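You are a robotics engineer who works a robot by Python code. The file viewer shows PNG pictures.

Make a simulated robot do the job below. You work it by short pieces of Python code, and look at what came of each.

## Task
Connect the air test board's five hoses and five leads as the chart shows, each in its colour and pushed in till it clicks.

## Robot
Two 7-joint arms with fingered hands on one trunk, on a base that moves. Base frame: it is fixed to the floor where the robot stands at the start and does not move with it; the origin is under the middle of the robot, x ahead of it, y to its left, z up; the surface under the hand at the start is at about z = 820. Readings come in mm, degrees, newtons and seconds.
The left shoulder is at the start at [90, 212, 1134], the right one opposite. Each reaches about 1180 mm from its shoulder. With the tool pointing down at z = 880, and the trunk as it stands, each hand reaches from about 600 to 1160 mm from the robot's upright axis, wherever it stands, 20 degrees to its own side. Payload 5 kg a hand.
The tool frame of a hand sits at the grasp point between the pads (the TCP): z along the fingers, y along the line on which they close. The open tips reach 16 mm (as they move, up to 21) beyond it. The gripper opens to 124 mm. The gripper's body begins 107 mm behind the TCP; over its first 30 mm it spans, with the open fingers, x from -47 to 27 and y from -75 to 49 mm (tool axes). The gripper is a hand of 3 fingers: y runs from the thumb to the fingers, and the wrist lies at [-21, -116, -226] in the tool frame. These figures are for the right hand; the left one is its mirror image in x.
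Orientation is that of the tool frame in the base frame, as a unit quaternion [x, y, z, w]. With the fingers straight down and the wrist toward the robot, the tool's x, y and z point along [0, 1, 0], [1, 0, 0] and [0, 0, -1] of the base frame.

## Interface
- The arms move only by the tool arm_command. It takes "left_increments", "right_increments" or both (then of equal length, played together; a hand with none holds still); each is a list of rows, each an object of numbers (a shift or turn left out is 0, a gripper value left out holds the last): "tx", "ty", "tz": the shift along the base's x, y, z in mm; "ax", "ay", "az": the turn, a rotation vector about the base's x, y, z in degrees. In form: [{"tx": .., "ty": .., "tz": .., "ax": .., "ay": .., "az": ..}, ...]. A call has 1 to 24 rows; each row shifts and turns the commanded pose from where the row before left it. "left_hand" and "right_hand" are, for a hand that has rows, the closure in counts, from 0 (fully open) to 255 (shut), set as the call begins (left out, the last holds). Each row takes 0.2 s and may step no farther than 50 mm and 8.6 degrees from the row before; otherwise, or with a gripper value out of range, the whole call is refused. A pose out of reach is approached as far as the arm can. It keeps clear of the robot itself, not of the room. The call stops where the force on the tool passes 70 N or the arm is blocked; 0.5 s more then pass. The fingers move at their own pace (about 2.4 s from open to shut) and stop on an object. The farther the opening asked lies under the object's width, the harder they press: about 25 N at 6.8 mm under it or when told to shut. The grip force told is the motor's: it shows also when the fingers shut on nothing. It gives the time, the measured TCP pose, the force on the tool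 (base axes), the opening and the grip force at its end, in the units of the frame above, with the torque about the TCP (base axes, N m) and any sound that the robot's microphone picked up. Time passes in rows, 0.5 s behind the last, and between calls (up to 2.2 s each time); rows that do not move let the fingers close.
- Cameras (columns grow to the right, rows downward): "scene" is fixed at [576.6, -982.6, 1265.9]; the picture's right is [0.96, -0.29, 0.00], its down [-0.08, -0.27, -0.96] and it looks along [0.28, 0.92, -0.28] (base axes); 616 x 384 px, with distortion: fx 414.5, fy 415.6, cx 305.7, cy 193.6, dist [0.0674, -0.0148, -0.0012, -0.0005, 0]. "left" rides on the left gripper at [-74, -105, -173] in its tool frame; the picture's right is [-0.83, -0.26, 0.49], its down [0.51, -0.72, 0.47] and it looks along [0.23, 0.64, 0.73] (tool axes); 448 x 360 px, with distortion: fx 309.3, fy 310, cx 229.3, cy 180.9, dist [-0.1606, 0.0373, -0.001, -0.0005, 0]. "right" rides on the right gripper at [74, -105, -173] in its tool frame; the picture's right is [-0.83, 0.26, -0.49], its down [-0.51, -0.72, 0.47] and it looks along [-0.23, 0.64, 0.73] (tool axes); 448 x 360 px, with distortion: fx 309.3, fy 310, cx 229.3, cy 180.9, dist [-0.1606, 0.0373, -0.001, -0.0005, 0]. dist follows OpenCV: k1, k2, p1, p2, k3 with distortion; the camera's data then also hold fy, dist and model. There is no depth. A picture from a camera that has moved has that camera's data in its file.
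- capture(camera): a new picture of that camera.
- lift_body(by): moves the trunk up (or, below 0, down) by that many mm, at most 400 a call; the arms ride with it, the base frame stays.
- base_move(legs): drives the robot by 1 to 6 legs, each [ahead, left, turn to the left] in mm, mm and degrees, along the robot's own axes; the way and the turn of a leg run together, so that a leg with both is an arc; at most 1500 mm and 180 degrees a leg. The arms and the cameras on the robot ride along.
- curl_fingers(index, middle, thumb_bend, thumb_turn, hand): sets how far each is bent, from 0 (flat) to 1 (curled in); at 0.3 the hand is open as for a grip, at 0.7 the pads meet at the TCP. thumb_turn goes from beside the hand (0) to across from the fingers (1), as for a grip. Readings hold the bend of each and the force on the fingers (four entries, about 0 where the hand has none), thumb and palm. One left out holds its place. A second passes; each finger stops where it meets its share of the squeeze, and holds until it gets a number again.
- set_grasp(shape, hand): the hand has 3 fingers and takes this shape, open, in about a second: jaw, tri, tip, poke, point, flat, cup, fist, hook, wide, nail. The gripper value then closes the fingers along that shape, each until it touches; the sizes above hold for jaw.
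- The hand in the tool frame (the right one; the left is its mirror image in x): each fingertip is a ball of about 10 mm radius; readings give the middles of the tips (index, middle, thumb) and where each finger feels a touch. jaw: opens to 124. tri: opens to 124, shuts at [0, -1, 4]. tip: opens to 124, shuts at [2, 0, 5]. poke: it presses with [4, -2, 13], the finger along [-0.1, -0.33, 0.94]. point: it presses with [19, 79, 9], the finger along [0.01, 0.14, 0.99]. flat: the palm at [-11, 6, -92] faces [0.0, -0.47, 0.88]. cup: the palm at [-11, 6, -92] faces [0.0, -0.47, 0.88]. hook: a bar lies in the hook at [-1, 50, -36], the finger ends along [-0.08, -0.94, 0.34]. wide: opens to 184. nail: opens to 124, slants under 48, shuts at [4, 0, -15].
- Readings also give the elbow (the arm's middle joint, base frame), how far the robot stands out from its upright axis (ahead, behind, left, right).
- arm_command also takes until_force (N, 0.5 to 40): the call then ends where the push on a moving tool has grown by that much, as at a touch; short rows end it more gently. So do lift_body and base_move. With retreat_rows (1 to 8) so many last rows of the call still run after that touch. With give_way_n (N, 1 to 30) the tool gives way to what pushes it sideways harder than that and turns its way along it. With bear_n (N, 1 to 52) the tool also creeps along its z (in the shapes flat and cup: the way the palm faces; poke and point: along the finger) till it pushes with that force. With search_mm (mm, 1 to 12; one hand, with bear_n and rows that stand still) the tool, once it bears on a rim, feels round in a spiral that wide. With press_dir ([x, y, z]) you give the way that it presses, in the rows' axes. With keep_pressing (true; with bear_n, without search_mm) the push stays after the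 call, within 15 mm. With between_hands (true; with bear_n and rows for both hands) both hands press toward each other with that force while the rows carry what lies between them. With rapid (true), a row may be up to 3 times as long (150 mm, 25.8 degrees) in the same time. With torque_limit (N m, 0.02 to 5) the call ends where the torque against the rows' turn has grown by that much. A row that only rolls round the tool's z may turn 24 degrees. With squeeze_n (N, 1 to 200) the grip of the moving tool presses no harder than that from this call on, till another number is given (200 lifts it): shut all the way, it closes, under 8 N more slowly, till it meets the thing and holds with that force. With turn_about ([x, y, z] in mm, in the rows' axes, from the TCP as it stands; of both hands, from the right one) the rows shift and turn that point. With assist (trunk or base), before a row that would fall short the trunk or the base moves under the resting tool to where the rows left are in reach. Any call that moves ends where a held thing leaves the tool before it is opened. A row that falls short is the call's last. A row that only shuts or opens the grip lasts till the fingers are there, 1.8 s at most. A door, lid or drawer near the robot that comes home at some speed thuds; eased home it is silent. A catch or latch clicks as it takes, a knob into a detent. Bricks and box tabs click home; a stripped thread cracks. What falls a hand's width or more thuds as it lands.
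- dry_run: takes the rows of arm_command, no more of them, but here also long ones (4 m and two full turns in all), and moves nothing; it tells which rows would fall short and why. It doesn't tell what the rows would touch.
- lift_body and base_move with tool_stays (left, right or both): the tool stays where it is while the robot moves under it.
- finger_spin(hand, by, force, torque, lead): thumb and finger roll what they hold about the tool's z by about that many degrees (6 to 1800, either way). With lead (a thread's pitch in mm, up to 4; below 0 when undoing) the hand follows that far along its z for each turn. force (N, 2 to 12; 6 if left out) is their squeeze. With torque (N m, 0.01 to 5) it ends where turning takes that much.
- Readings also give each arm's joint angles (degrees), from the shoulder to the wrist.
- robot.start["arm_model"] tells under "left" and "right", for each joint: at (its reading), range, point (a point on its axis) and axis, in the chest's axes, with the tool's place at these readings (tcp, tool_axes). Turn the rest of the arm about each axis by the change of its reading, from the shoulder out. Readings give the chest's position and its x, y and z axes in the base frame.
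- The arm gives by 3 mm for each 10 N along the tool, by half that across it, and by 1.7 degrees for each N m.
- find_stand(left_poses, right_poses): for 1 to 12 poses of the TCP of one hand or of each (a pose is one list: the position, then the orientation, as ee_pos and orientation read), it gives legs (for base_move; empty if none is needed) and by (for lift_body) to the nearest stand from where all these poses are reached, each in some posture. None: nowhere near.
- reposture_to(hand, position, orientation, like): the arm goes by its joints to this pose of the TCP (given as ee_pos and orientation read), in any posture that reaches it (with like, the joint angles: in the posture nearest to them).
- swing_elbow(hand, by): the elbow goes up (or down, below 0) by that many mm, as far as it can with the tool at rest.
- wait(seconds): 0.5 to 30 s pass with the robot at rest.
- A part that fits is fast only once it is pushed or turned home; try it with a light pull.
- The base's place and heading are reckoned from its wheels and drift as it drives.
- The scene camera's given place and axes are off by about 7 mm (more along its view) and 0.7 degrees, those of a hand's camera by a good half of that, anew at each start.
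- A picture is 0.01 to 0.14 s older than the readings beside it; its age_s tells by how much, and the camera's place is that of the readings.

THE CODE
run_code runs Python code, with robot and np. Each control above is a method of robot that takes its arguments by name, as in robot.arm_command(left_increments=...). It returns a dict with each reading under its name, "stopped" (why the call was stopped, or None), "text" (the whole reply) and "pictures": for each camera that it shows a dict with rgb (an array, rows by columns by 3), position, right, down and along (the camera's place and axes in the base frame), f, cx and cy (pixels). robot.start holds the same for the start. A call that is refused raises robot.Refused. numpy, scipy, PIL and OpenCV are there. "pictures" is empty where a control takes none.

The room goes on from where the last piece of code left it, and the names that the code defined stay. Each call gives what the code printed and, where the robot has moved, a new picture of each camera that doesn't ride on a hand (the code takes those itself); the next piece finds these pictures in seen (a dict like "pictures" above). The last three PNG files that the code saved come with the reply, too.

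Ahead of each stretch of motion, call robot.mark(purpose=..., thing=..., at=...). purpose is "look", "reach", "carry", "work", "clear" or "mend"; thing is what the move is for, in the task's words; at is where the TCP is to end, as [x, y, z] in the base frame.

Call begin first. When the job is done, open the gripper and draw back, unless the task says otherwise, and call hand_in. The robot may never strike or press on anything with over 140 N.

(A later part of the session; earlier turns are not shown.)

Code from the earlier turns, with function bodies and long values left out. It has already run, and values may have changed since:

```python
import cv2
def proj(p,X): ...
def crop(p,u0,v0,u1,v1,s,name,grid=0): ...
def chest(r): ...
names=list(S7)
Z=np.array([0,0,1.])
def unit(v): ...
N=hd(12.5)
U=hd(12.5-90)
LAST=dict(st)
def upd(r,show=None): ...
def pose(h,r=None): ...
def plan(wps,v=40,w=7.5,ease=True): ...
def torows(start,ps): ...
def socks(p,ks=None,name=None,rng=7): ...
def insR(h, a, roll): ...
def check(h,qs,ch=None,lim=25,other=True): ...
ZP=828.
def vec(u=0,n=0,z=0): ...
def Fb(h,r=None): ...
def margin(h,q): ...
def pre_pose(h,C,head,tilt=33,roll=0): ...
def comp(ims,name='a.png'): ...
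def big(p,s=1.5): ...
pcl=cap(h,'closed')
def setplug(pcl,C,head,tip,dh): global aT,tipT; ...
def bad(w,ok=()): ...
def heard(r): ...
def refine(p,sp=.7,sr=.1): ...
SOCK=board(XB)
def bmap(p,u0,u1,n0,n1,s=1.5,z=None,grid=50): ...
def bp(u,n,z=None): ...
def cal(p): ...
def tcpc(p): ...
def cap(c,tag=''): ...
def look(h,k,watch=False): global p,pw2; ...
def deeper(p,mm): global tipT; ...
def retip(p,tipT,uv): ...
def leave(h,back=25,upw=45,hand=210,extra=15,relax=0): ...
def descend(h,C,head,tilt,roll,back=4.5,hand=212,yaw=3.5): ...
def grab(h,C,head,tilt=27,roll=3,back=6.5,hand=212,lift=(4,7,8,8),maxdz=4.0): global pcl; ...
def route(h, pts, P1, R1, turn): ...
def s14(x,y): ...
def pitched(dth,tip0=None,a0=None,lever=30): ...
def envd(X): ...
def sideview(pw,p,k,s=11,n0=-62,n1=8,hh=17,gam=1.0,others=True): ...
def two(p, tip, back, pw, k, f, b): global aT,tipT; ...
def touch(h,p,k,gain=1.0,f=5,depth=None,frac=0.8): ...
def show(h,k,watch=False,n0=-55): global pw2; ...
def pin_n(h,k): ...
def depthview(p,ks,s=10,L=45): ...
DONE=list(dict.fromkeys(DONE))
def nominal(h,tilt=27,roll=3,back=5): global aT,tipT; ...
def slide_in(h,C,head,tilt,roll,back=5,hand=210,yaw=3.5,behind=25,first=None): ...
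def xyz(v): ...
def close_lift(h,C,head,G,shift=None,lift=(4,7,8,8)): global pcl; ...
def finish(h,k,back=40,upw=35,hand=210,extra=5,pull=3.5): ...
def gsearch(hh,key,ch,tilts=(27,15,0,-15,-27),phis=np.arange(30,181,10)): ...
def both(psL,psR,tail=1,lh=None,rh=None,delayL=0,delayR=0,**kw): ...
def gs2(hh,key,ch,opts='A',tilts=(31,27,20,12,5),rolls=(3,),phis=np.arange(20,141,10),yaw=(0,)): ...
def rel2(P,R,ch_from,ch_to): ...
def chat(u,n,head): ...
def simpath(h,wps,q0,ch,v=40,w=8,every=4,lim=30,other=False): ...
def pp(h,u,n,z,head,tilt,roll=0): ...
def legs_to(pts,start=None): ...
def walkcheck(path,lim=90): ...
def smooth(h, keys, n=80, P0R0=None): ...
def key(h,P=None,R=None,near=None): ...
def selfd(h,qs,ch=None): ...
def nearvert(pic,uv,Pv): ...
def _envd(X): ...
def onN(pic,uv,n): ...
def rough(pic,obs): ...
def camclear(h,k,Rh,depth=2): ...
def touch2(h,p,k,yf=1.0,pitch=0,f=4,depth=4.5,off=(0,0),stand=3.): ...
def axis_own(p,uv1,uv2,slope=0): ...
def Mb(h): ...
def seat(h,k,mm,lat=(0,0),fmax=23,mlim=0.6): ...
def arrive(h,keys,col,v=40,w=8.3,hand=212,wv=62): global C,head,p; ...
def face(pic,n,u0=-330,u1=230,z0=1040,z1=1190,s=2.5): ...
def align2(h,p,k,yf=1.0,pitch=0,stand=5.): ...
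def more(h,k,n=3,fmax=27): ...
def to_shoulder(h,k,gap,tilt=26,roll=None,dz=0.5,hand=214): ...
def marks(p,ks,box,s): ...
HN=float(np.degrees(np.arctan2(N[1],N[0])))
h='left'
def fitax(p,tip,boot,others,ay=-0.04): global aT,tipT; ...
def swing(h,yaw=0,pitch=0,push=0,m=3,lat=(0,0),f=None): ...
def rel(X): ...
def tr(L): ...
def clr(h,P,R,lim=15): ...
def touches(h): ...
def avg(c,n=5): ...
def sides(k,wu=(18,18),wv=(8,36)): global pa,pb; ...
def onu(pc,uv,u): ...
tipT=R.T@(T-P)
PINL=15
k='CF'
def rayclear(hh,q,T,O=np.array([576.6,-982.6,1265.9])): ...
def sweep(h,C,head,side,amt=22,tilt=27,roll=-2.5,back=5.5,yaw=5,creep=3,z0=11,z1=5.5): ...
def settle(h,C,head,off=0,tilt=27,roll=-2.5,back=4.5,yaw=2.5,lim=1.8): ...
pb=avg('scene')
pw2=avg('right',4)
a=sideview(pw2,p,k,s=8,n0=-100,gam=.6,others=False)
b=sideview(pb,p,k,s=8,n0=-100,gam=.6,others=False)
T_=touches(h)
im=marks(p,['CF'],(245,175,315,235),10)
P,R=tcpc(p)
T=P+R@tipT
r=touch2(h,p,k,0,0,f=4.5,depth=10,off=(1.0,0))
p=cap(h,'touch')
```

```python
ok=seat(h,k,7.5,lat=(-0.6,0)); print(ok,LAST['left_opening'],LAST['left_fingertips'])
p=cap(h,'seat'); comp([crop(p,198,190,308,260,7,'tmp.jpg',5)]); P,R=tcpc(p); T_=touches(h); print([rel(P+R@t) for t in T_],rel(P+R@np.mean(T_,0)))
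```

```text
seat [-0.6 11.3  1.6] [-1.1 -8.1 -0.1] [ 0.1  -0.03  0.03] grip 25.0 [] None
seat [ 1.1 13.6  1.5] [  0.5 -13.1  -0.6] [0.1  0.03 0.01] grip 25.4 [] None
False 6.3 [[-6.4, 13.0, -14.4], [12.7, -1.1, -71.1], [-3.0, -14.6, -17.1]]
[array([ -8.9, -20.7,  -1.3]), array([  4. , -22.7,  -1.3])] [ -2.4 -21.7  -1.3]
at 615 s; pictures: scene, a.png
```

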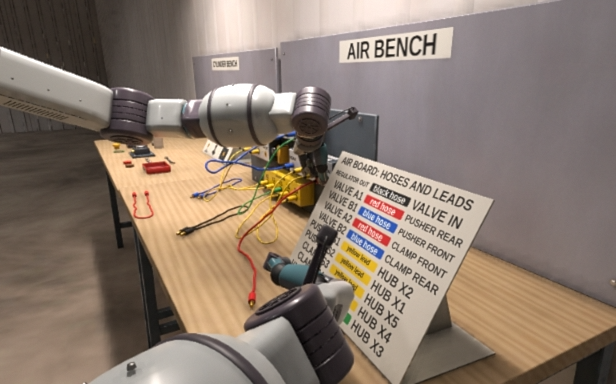

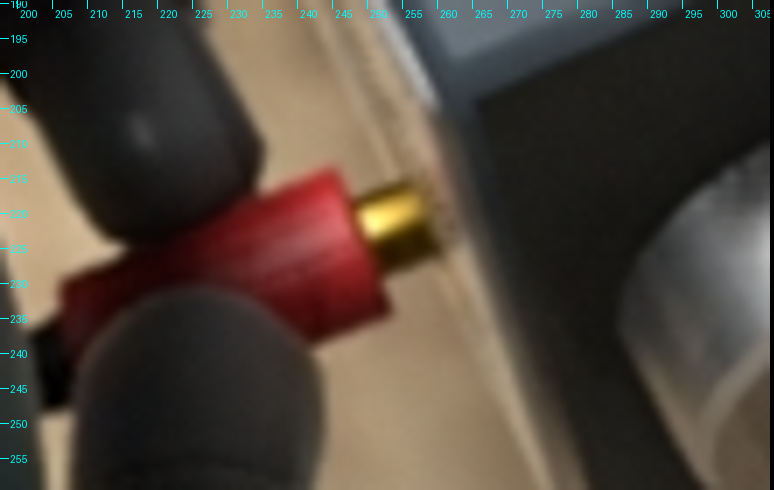

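```python
ok=more(h,k,3,25); print(ok)
p=cap(h,'seat'); comp([crop(p,198,190,308,260,6,'tmp.jpg',5)]); print(LAST['left_fingertips'])
```

```text
[-0.7 16.3  0.9] [  0.  -16.4   0.7] [ 0.17 -0.    0.08] grip 24.7 open 6.3 [] None
[-0.3 20.8  2. ] [  0.6 -11.6   0.8] [0.18 0.01 0.06] grip 24.9 open 6.1 ['heard: snap'] None
True
[[-6.4, 13.0, -14.4], [12.7, -1.1, -71.1], [-0.4, -15.8, -16.5]]
at 617 s; pictures: scene, a.png
```

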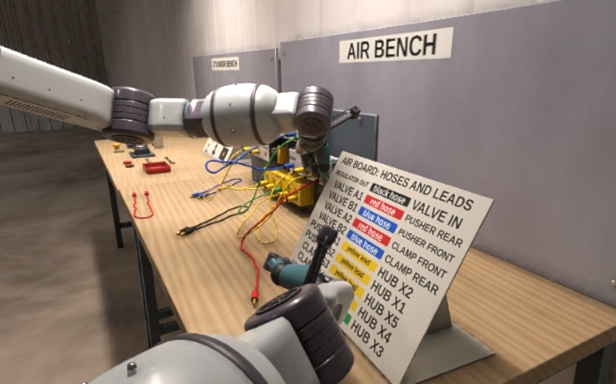

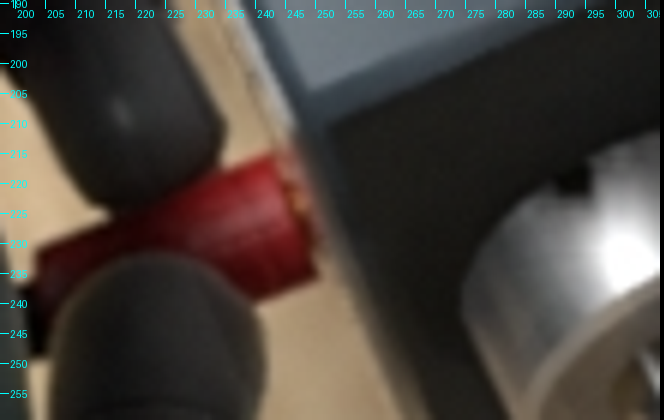

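```python
print(finish(h,k,back=35,upw=35,extra=0,pull=5)); print(DONE)
pb=avg('scene'); pw=cap('right','w')
comp([np.vstack([bmap(pb,300,680,-440,-240,s=2.2),bmap(pw,300,680,-440,-240,s=2.2)]),big(cap(h),1)])
```

```text
pull [-1.5  6.3  3.5] [] 24.8
t 620.1 stop None P [870.0, 74.8, 1004.0] F [0.8, -0.2, 0.5] M [0.0, 0.01, 0.02] open 23.6 grip 0.0
   q [81.0, 22.2, -69.2, 86.0, 24.2, -114.2, 128.5] elb [432.1, 156.4, 1158.7] tips [[-4.8, 21.2, -14.5], [13.5, -4.5, -57.5], [-2.6, -22.6, -15.7]] ff [0.0, 0.0, 0.0, 0.1, 0.0, 0.0]
    ["left joints allow a turn about the tool's z of: [130.0, -40.0]"]
True
['X1', 'S2', 'X2', 'S1', 'X3', 'X4', 'X5', 'CR', 'B2', 'S3', 'S4', 'COIL', 'CF']
at 620 s; pictures: scene, a.png
```

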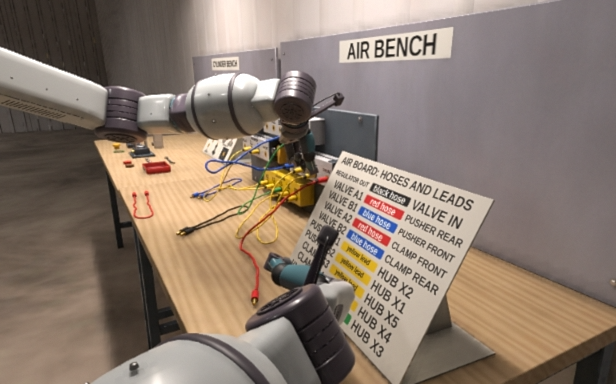

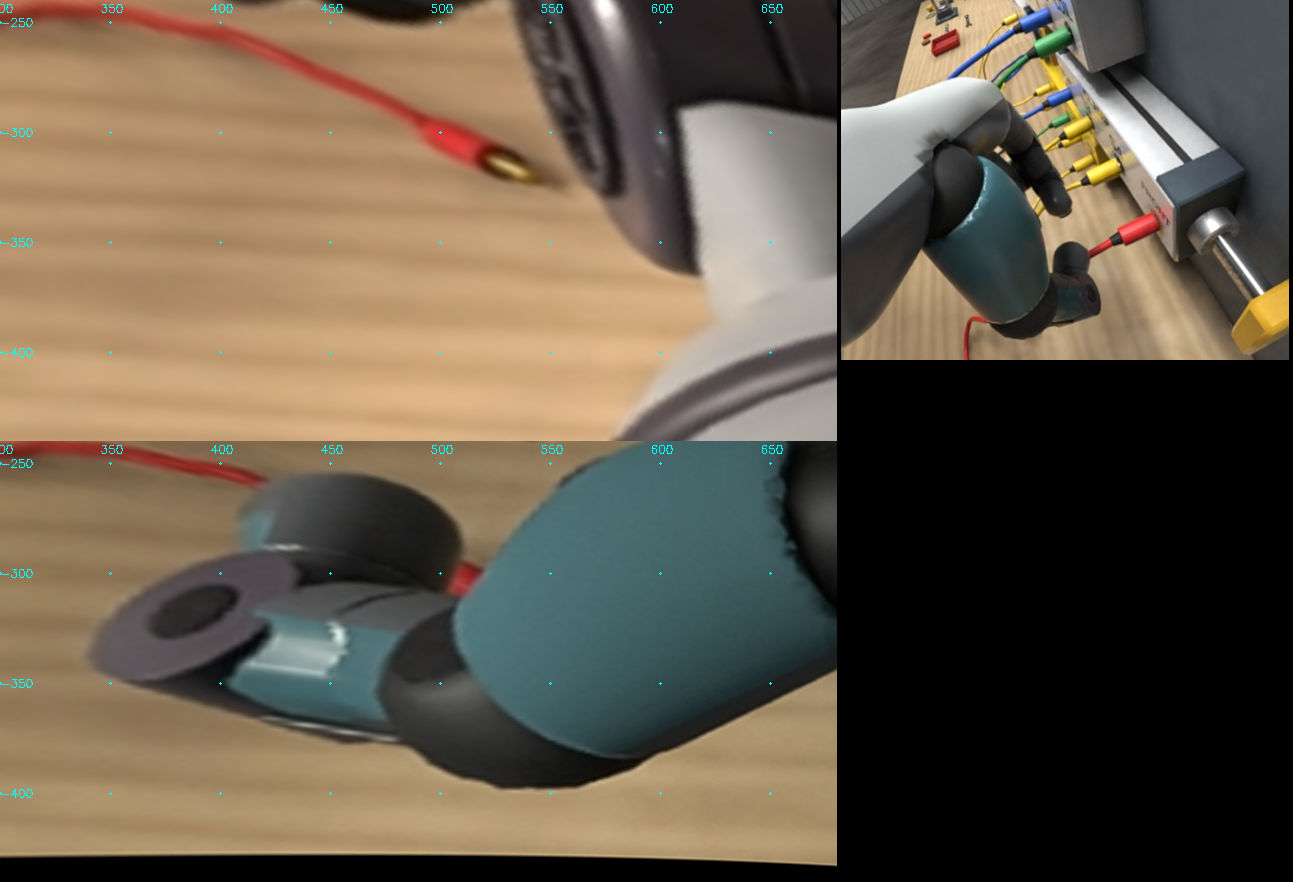

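```python
k='A2'; THING='red hose from CLAMP FRONT to VALVE A2'
C=bp(512,-304,ZP); head=HN-114
k0=key(h,near=HN); kf=key(h,*pre_pose(h,C,head,27,-2.5),near=head); print(k0,kf)
keys=[k0,(330,-140,1025,-22,20,2),(420,-240,985,-72,26,-1),kf]
qs=simpath(h,smooth(h,keys),np.array(LAST[h+'_joint angles']),chest(LAST),40,8.3,lim=40,every=3,other=True)
w=check(h,qs)
if not {a:b for a,b in bad(w).items() if b[1]>0} and min(margin(h,q) for q in qs[1:])>1: arrive(h,keys,'r')
```

```text
(np.float64(297.0), np.float64(-61.7), np.float64(1019.3), np.float64(11.2), np.float64(16.3), np.float64(3.2)) (np.float64(469.5), np.float64(-285.1), np.float64(886.0), np.float64(-99.3), np.float64(27.0), np.float64(-2.5))
   0 [ 300.  -72. 1021.] [  81.   24.  -70.   90.   24. -112.  127.] m 3 elb [  90. -473. 1157.]
   3 [ 324. -129. 1025.] [ 78.  35. -71. 108.  25. -99. 117.] m 16 elb [  18. -525. 1157.]
   6 [ 360. -180. 1018.] [ 76.  43. -72. 117.  29. -81. 104.] m 27 elb [ -30. -574. 1161.]
   9 [ 406. -227.  995.] [ 75.  47. -75. 120.  37. -62.  87.] m 24 elb [ -53. -602. 1164.]
   12 [ 451. -269.  936.] [ 75.  46. -82. 115.  52. -45.  61.] m 29 elb [ -50. -599. 1162.]
   14 [ 469. -285.  886.] [ 75.  44. -87. 110.  61. -38.  46.] m 34 elb [ -36. -585. 1153.]
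  min m 3 {('pCF', 'itip'): (39, 0), ('cCF', 'itip'): (35, 0), ('cCF', 'ttip'): (39, 0)}
t 623.9 stop None P [698.7, -155.0, 871.3] F [0.3, 0.2, 0.5] M [0.01, 0.01, 0.01] open 22.0 grip 0.1
   q [75.0, 43.9, -86.3, 109.7, 60.4, -38.6, 46.2] elb [280.8, 262.6, 1152.9] tips [[-5.4, 21.1, -14.8], [13.5, -4.5, -57.5], [-3.9, -20.7, -15.3]] ff [0.0, 0.1, 0.0, 0.0, 0.0, 0.0]
    ["left joints allow a turn about the tool's z of: [20.0, -140.0]"]
(array([ 691.21591053, -199.29693301,  828.        ]), np.float64(-100.29366871993041), np.float64(31.492869209647885), np.float64(16.49958788505482))
board [[ 513.7 -303.4  828. ]]
at 624 s; pictures: scene, a.png
```

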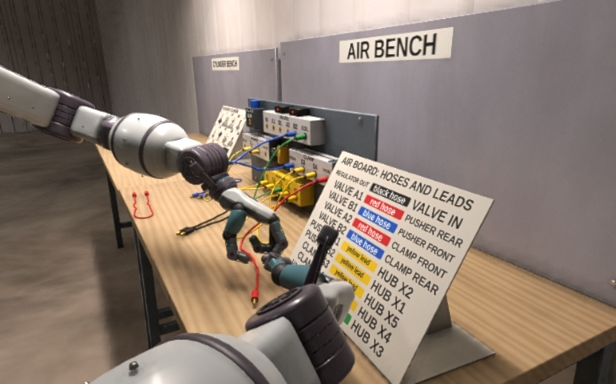

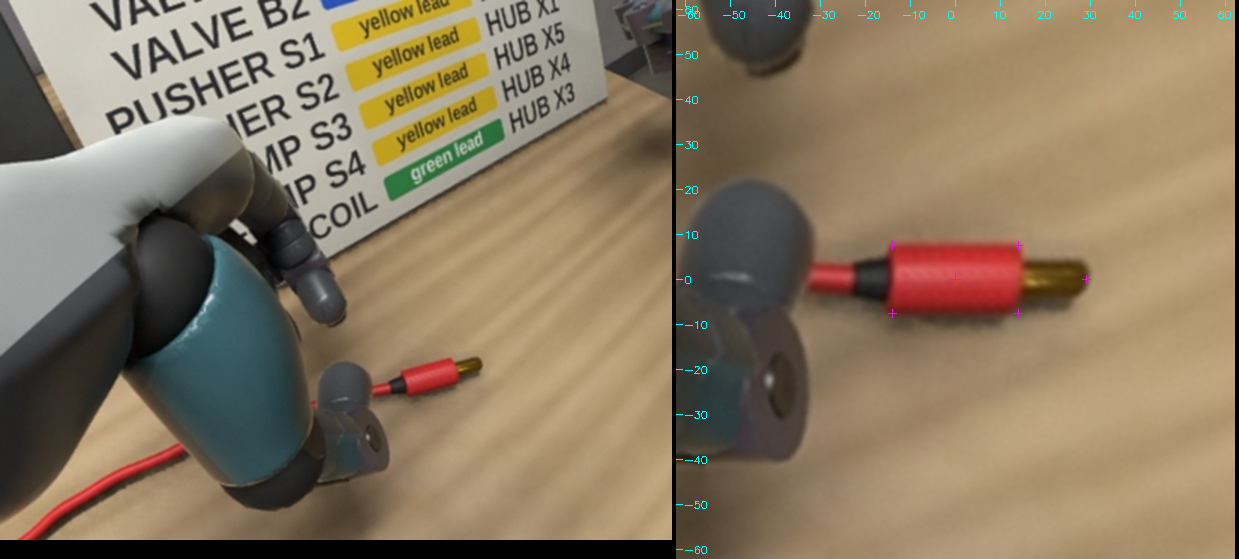

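```python
p=grab(h,C,head,30,-2.5,5.0,maxdz=1.8)
```

```text
down: above aim [-0.3  0.3 -1.1] F [0.7, 0.6, 4.7] ff [3.5, 0.0, 0.0, 0.0, 0.4, 0.1] q [68.6, 40.2, -86.1, 107.4, 51.3, -35.5, 53.1] None
closed: dz -1.6 open 11.5 grip 11.4
lifted: open 8.0 grip 11.6 None
at 629 s; pictures: scene, a.png
```

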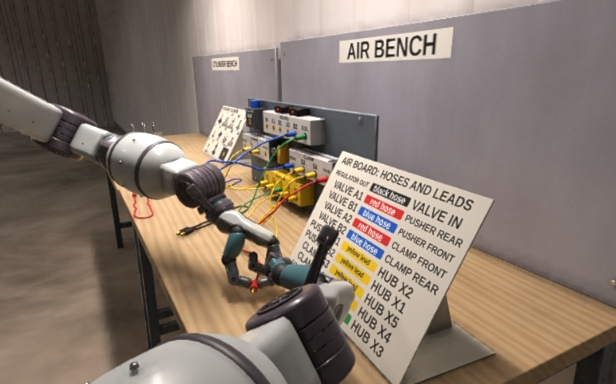

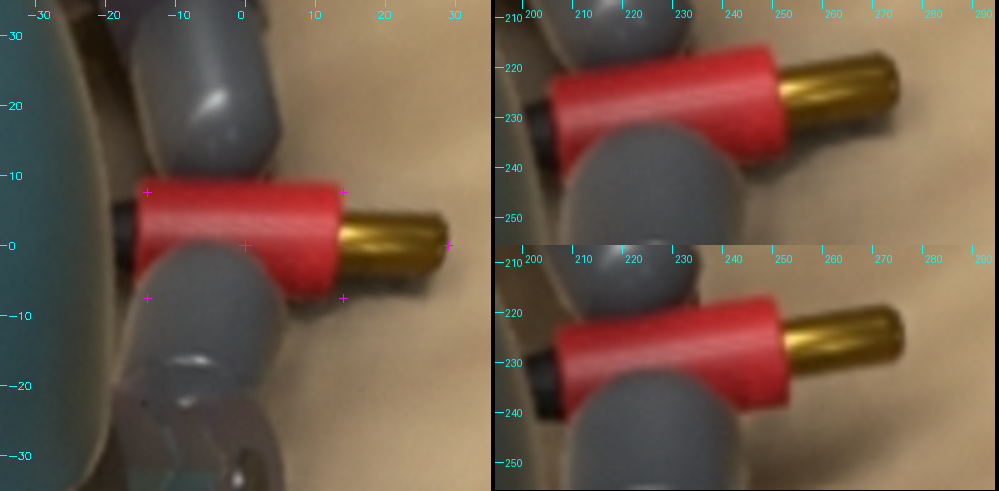

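```python
setplug(pcl,C,head,(28.8,0.2),-2)
tipT=np.array([-36.5,-1.5,-0.5]); aT=unit(np.array([-0.945,0.02,0.32]))
for rl in(-25,-20,-15,-10):
    R=insR(h,aT,rl); P=SOCK[k]+(PINL+4)*N-R@tipT; print(rl,clr(h,P,R,30))
R=insR(h,aT,-20); P=SOCK[k]-20*N-R@tipT; kf=key(h,P,R,near=HN); k0=key(h,near=head); print(k0,kf)
keys=[k0,(485,-285,915,head+14,38,-2),(400,-240,1050,head+50,48,-3),(280,-190,1160,head+90,46,-8),(140,-125,1160,kf[3]-2,32,-15),(72,-72,1102,kf[3],kf[4]+2,kf[5]),kf]
wl=smooth(h,keys); qs=simpath(h,wl,np.array(LAST[h+'_joint angles']),chest(LAST),28,6,lim=25,every=3,other=True)
```

```text
tipT [-32.3  -4.1   3. ] aT [-0.859 -0.095  0.503] px [[275.2 222.2]]
-25 {'board': (4, 'iDIP'), 'pB2': (14, 'tIP'), 'cB2': (19, 'tIP')}
-20 {'board': (4, 'iDIP'), 'pB2': (11, 'tIP'), 'cB2': (16, 'tIP')}
-15 {'board': (4, 'iDIP'), 'pB2': (7, 'tIP'), 'cB2': (12, 'tIP')}
-10 {'board': (4, 'iDIP'), 'pB2': (4, 'tIP'), 'cB2': (9, 'tIP')}
(np.float64(508.6), np.float64(-301.3), np.float64(853.9), np.float64(-96.9), np.float64(29.9), np.float64(-2.5)) (np.float64(63.7), np.float64(-55.8), np.float64(1084.9), np.float64(13.5), np.float64(19.1), np.float64(-20.0))
   0 [ 504. -298.  869.] [ 69.  42. -84. 110.  53. -37.  56.] m 34 elb [ -21. -595. 1115.]
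   3 [ 472. -277.  941.] [ 66.  47. -74. 117.  46. -39.  74.] m 27 elb [ -49. -633. 1118.]
   6 [ 434. -257. 1005.] [ 60.  50. -64. 123.  35. -46.  95.] m 21 elb [ -62. -664. 1111.]
   9 [ 390. -235. 1063.] [ 59.  50. -57. 128.  26. -61. 111.] m 16 elb [ -63. -668. 1109.]
   12 [ 343. -216. 1122.] [ 63.  47. -52. 130.  24. -80. 122.] m 14 elb [ -54. -641. 1118.]
   15 [ 284. -192. 1160.] [ 67.  45. -49. 128.  25. -96. 130.] m 16 elb [ -44. -613. 1131.]
   18 [ 209. -160. 1160.] [  70.   44.  -47.  119.   28. -104.  133.] m 11 elb [ -41. -599. 1143.]
   21 [ 134. -122. 1159.] [  74.   43.  -44.  106.   35. -106.  128.] m 9 elb [ -40. -583. 1165.]
   24 [  79.  -81. 1112.] [  75.   42.  -44.   91.   41. -102.  118.] m 13 elb [ -32. -571. 1169.]
   26 [  64.  -56. 1085.] [  76.   40.  -46.   83.   41. -100.  113.] m 15 elb [ -19. -554. 1171.]
  min m 8 {('pB2', 'tIP'): (24, 26), ('cB2', 'tIP'): (19, 26)}
at 629 s; pictures: none, as the robot has not moved
```

```python
robot.mark(purpose='carry',thing=THING,at=list(map(float,P)))
psL=plan([pose(h)]+wl,28,6); rowsL=torows(pose(h),psL)
r=upd(robot.arm_command(left_increments=rowsL[:18]),h)
p=cap(h,'apex'); pw=cap('right','w'); comp([big(p,1.4),big(pw,1.4)])
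```

```text
t 633.3 stop None P [755.0, 104.9, 1146.9] F [0.1, -0.1, -0.4] M [-0.01, -0.03, 0.0] open 6.5 grip 10.6
   q [68.6, 44.6, -47.6, 122.5, 27.0, -101.3, 133.1] elb [258.2, 262.7, 1139.2] tips [[-6.5, 12.5, -15.1], [12.7, -3.6, -71.4], [-3.9, -15.5, -16.7]] ff [18.2, 0.1, 0.0, 0.0, 17.4, 0.0]
    ["left joints allow a turn about the tool's z of: [360.0, -40.0]"]
at 634 s; pictures: scene, a.png
```

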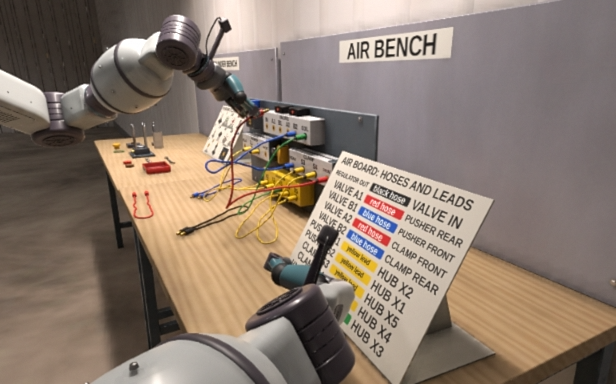

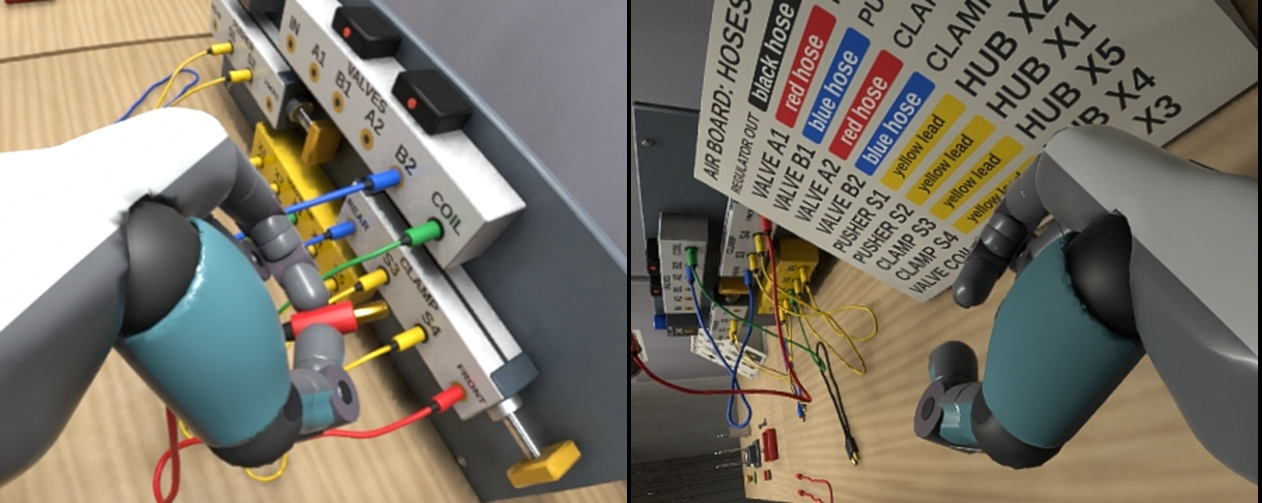

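```python
r=upd(robot.arm_command(left_increments=rowsL[18:]+[{'tx':0.}]*2),h)
def look2(h,k,n0=-100,wsock=None):
    global pb,pw2
    o='right' if h=='left' else 'left'
    pw2=avg(o,4); so=socks(pw2,wsock or [n for n in names if n not in DONE and n!=k],rng=4); refine(pw2,1.5,.15); print('watcher',list(so),pw2['dd'].round(1))
    look(h,k,False)
    pb=avg('scene'); a=sideview(pw2,p,k,s=8,n0=n0,gam=.6,others=False,hh=22); b=sideview(pb,p,k,s=8,n0=n0,gam=.6,others=False,hh=22); comp([np.vstack([a,b]),big(pw2,1.3)],'b.png')
    P,R=tcpc(p); T_=touches(h); print('contacts',[rel(P+R@t).tolist() for t in T_],rel(P+R@np.mean(T_,0)))
look2(h,k)
```

```text
t 636.0 stop None P [816.1, 294.9, 1070.1] F [0.0, -0.6, -0.8] M [-0.02, -0.01, 0.01] open 6.5 grip 11.4
   q [76.3, 39.9, -45.6, 83.4, 40.9, -100.0, 113.6] elb [310.6, 253.1, 1170.0] tips [[-6.0, 12.9, -13.5], [13.2, -2.6, -70.9], [-3.9, -15.5, -16.7]] ff [13.6, 0.1, 0.0, 0.0, 13.0, 0.1]
    ["left joints allow a turn about the tool's z of: [250.0, -80.0]"]
watcher [] [0. 0. 0. 0. 0. 0.]
socks ['A2'] [ 2.5 -1.4 -0.1 -0.  -0.1  0. ]
err u,n,z [  1.3 -20.8  -0.7] axis [0. 1. 0.] tip px [[277.3 213.8]]
contacts [[-6.4, -54.9, -3.5], [5.5, -55.9, 1.6]] [ -0.4 -55.4  -0.9]
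at 636 s; pictures: scene, a.png, b.png
```

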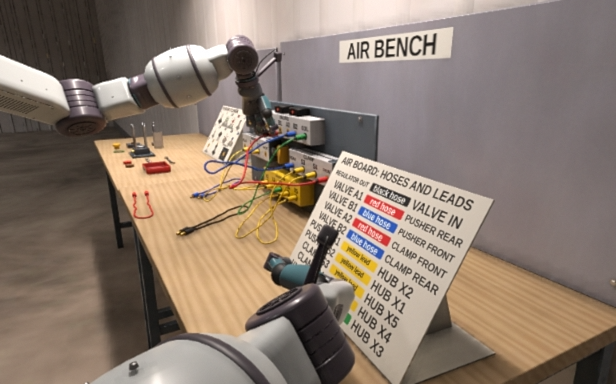

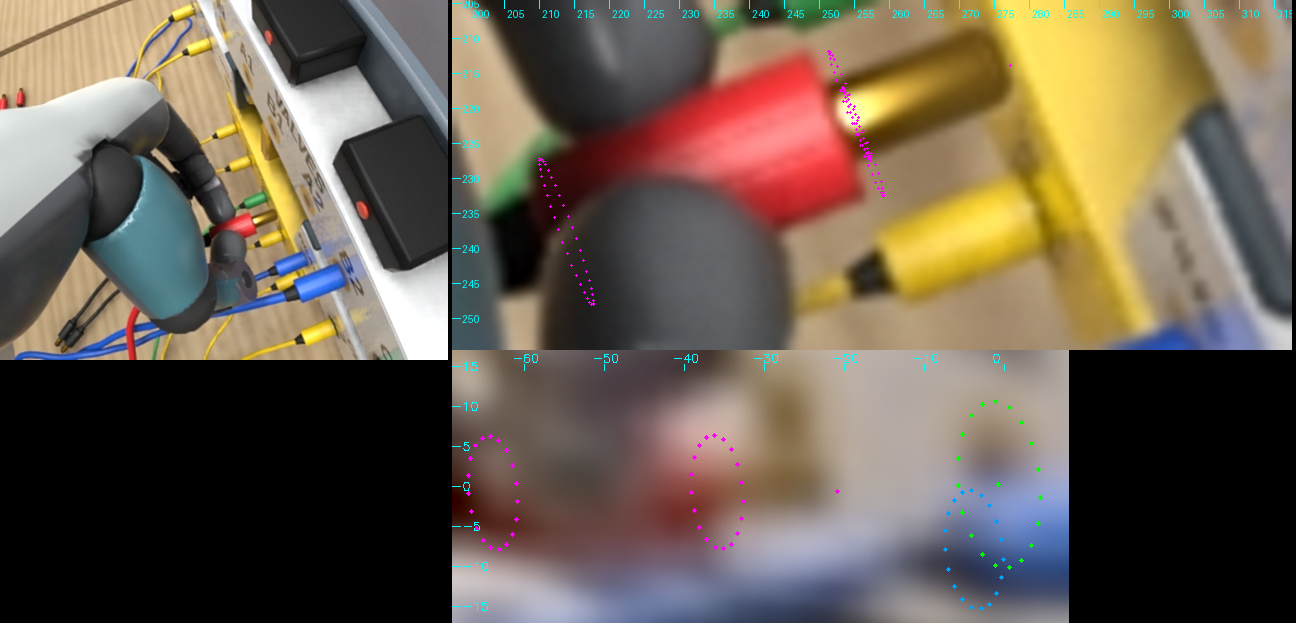

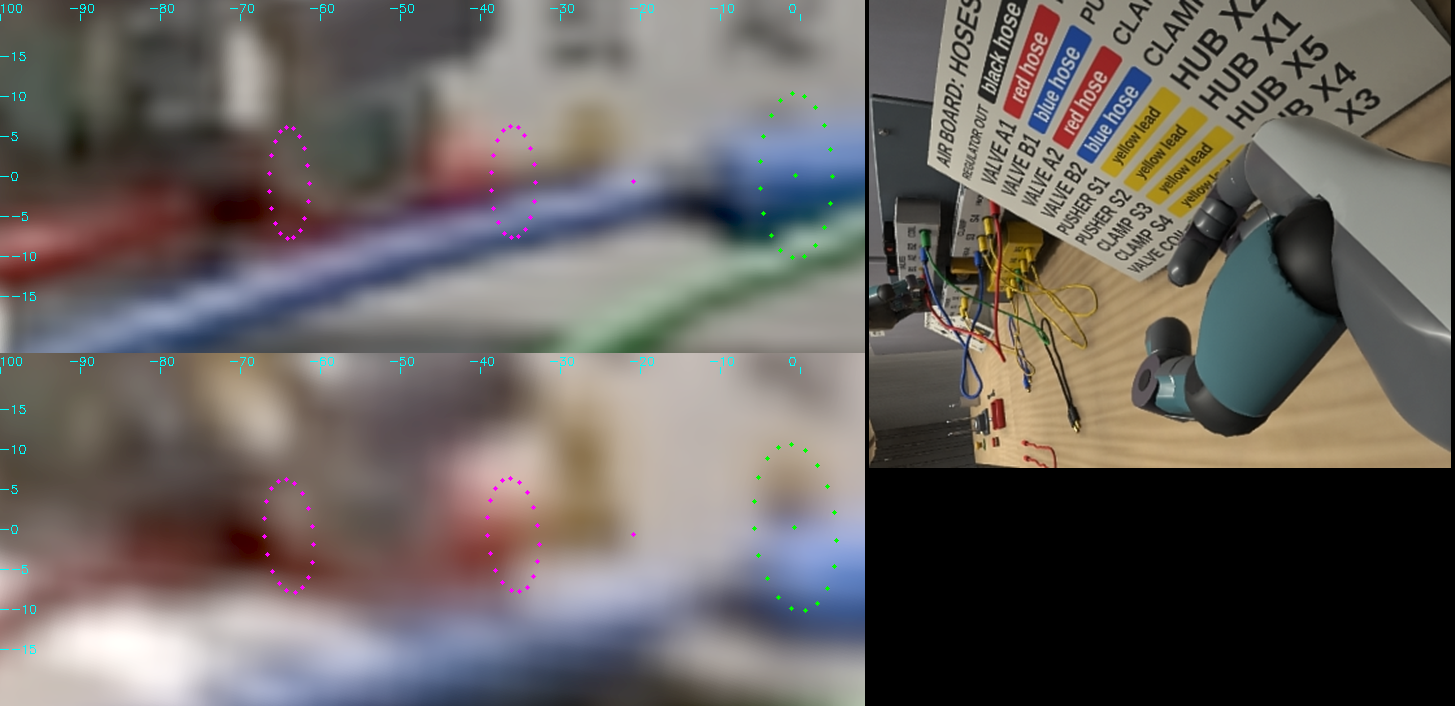

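```python
two(p,(276.8,213.5),(206,239),pb,k,(-38,0.3),(-69,-2.8))
print(proj(cal(p),[SOCK[k]]).round(1),p['so'])
r=touch2(h,p,k,0.8,3,f=4.5,depth=10)
p=cap(h,'touch'); print(r['left_opening'],r['left_fingertips'],r['left_joint angles'])
comp([crop(p,198,190,308,260,7,'tmp.jpg',5)])
```

```text
tipT [-36.8  -2.7  -3. ] aT [-0.97  -0.046  0.238] axis [0.035 0.994 0.106] err [  1.5 -21.4   2. ]
[[306.7 200. ]] {'A2': array([306.61159332, 200.06980593])}
touch stopped in row 13 (l [-2.9  4.1  1.6] [ 0.1 -0.1 -1.9] grip 25.1 []
5.3 [[-9.8, 11.6, -14.8], [12.6, -2.5, -70.8], [-3.9, -14.8, -16.9]] [79.9, 35.6, -46.7, 75.1, 39.7, -101.5, 111.5]
at 639 s; pictures: scene, a.png
```

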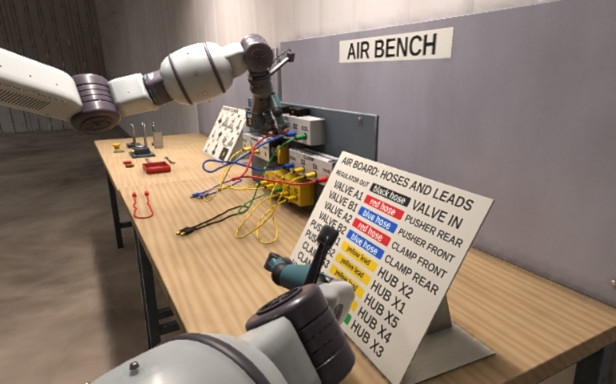

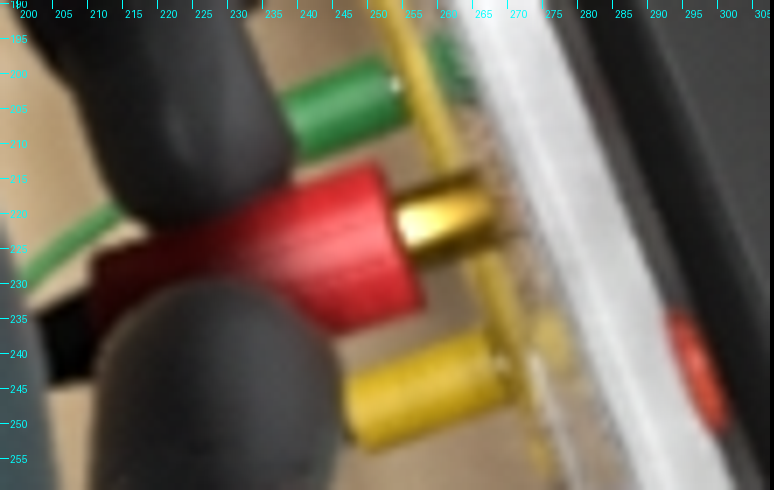

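```python
ok=seat(h,k,7.5,lat=(1.0,-0.6)); print(ok,LAST['left_opening'],LAST['left_fingertips'])
p=cap(h,'seat'); comp([crop(p,198,190,308,260,7,'tmp.jpg',5)]); P,R=tcpc(p); T_=touches(h); print([rel(P+R@t) for t in T_],rel(P+R@np.mean(T_,0)))
```

```text
seat [-2.3 10.3  1.9] [ -0.9 -12.4  -1. ] [ 0.08 -0.04  0.12] grip 24.7 [] None
seat [-1.6  9.9  3. ] [  1.  -15.9   0.7] [0.11 0.   0.13] grip 24.8 [] None
False 5.4 [[-9.8, 11.6, -14.8], [12.6, -2.5, -70.8], [-2.5, -15.4, -16.3]]
[array([ -8.5, -19.1,  -5. ]), array([  4.8, -23.2,   1.7])] [ -1.8 -21.2  -1.6]
at 641 s; pictures: scene, a.png
```

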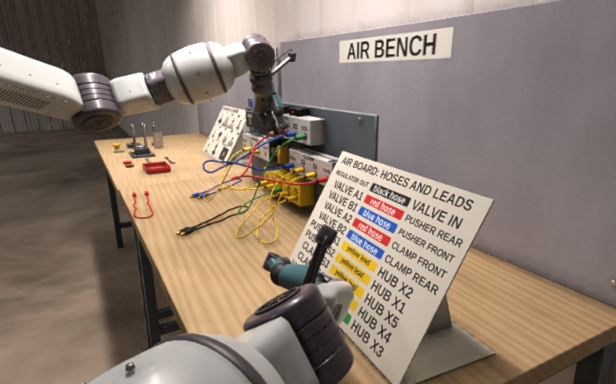

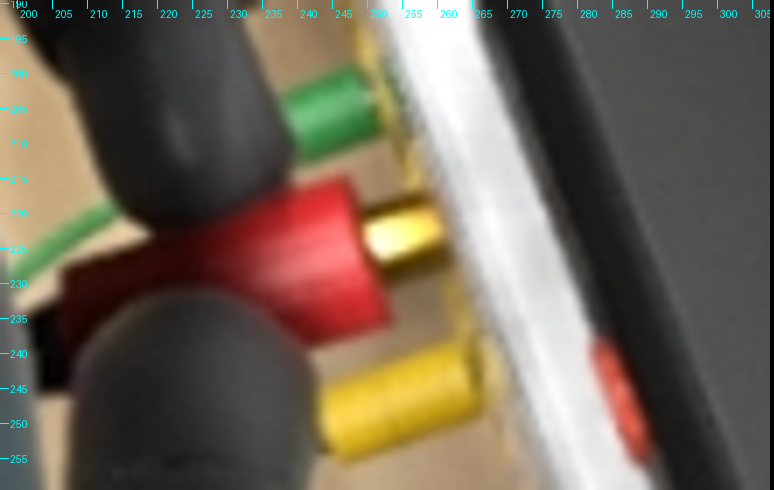

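```python
def nang(p,k):
    a_,b_=proj(cal(p),[SOCK[k],SOCK[k]-35*N]); print('N in picture',np.degrees(np.arctan2(b_[1]-a_[1],abs(a_[0]-b_[0]))).round(1),a_.round(1),b_.round(1))
nang(p,k)
pw2=avg('right',4); pb=avg('scene'); a=sideview(pw2,p,k,s=9,n0=-90,gam=.6,others=False,hh=18); b=sideview(pb,p,k,s=9,n0=-90,gam=.6,others=False,hh=18); comp([np.vstack([a,b])],'b.png')
print(rel(tr([(cal(p),203,239.5),(cal(p),203.01,239.5)])) if False else '', Mb(h),Fb(h))
```

```text
N in picture 19.2 [263.8 221.3] [211.7 239.4]
 [0.11 0.   0.13] [  1.  -15.9   0.7]
at 641 s; pictures: b.png
```

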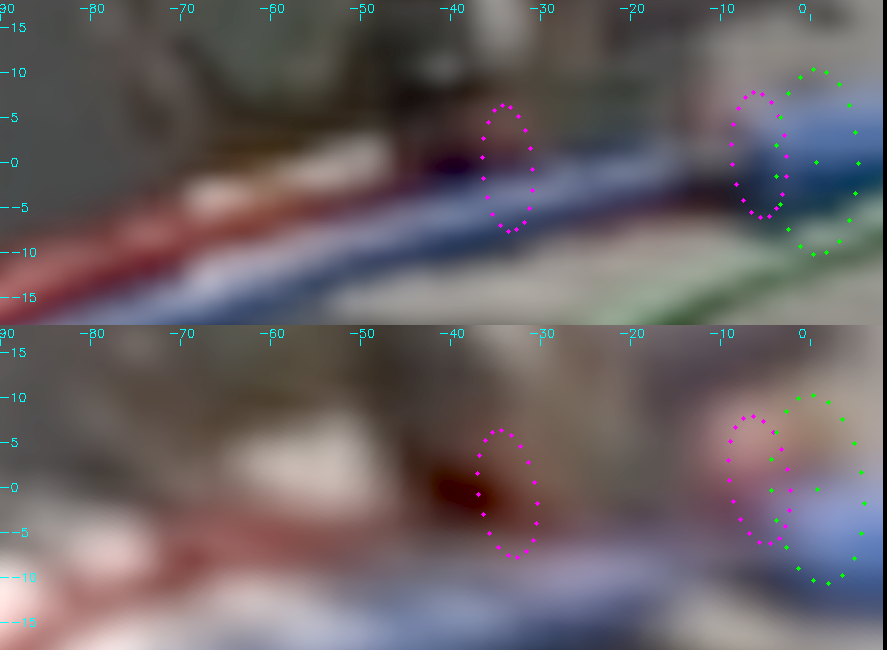

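```python
ok=more(h,k,2,24); print(ok)
p=cap(h,'seat'); comp([crop(p,198,190,308,260,6,'tmp.jpg',5)]); print(LAST['left_fingertips']); P,R=tcpc(p); T_=touches(h); print([rel(P+R@t) for t in T_])
```

```text
[-1.4 14.4  2. ] [  1.4 -16.7   1.1] [ 0.05 -0.    0.27] grip 24.6 open 4.9 [] None
[-2.  14.2  2.1] [ -0.6 -19.3  -0.8] [ 0.14 -0.04  0.28] grip 24.9 open 4.8 [] None
False
[[-10.1, 12.2, -13.5], [12.6, -2.5, -70.8], [1.9, -13.3, -16.8]]
[array([ -8.5, -10.1,  -5.4]), array([  4.5, -22. ,   0.5])]
at 643 s; pictures: scene, a.png
```

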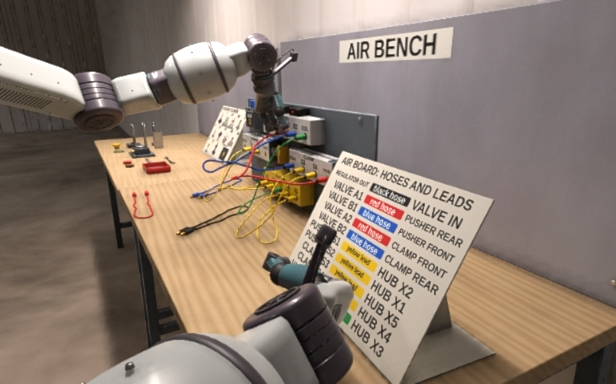

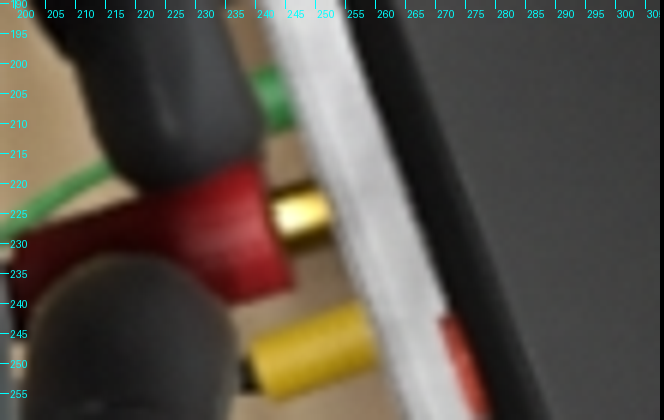

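```python
robot.mark(purpose='work',thing=THING,at=list(map(float,pose(h)[0])))
to_shoulder(h,k,6.5,tilt=24)
p=cap(h,'sh'); print(LAST['left_joint angles'],LAST['left_fingertips']); comp([crop(p,190,185,310,265,6,'tmp.jpg',5)])
```

```text
[ -0.1 -48.9   1. ] [ 0.7 -1.2 -0.5] 0.0 7.6
[[-8.4, -46.6, -2.1], [10.5, -48.3, 5.9]]
[74.6, 37.9, -44.1, 84.2, 34.9, -101.4, 124.6] [[-6.6, 6.5, -13.5], [13.1, -4.4, -64.2], [-3.2, -13.6, -16.3]]
at 649 s; pictures: scene, a.png
```

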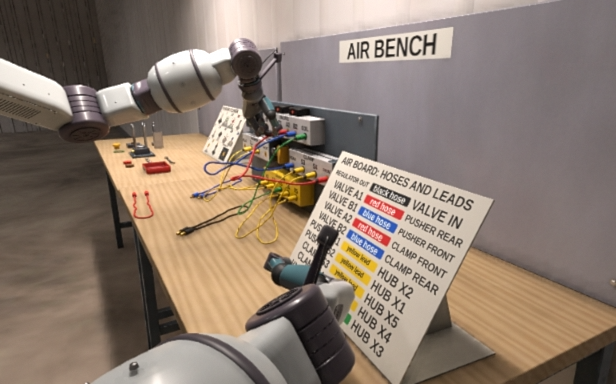

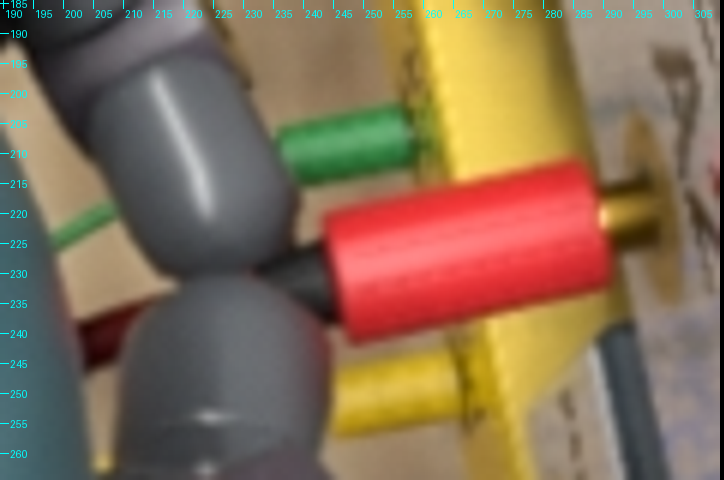

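```python
r=upd(robot.arm_command(left_increments=[vec(-0.2,2,-0.7)]*4+[vec(0,1.5,0)]*6+[{'tx':0.}],squeeze_n=25)); print(pin_n(h,k),Fb(h),Mb(h),r['left_opening'],r['left_grip_force'],heard(r),r['stopped'])
p=cap(h,'sh2'); comp([crop(p,190,185,310,265,6,'tmp.jpg',5)])
```

```text
[ -1.7 -41.1   0.1] [  1.2 -25.   -0.6] [ 0.21 -0.02  0.1 ] 0.0 24.8 ['heard: snap'] None
at 651 s; pictures: scene, a.png
```

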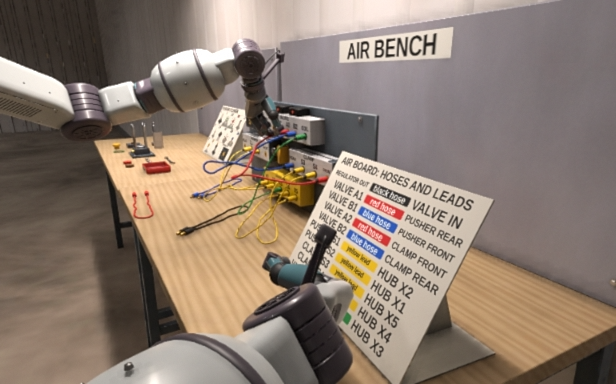

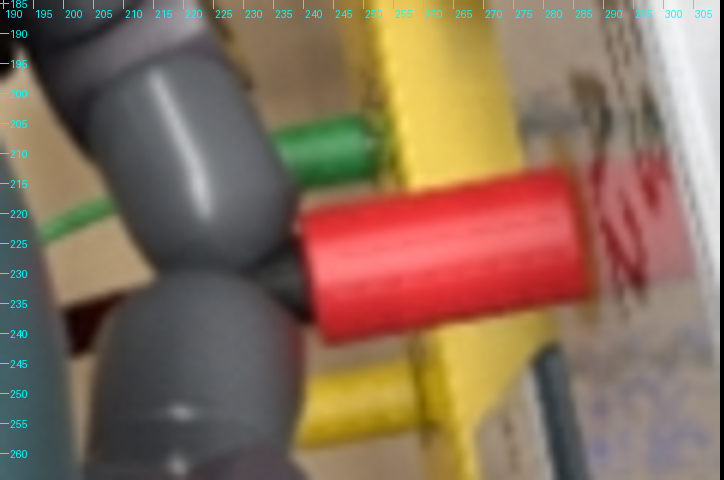

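```python
r=leave(h,back=30,upw=40,extra=10,hand=212,relax=12); DONE.append('A2')
p=cap(h,'after'); pw=avg('right',3); pb=avg('scene')
comp([big(p,1.5),np.vstack([bmap(p,-450,150,-450,0,s=1.2)])]); comp([bmap(pw,-450,150,-450,0,s=1.2),bmap(pb,-450,150,-450,0,s=1.2)],'b.png')
```

```text
t 655.2 stop None P [783.7, 298.7, 1109.7] F [-0.5, -0.5, 0.0] M [0.01, -0.03, 0.0] open 22.6 grip 0.0
   q [74.1, 42.1, -41.4, 91.9, 37.8, -106.4, 125.4] elb [288.2, 261.6, 1160.6] tips [[-4.7, 21.1, -14.3], [13.2, -4.4, -56.6], [-3.1, -20.7, -17.4]] ff [0.0, 0.1, 0.1, 0.0, 0.0, 0.0]
    ["left joints allow a turn about the tool's z of: [110.0, -50.0]"]
at 655 s; pictures: scene, a.png, b.png
```

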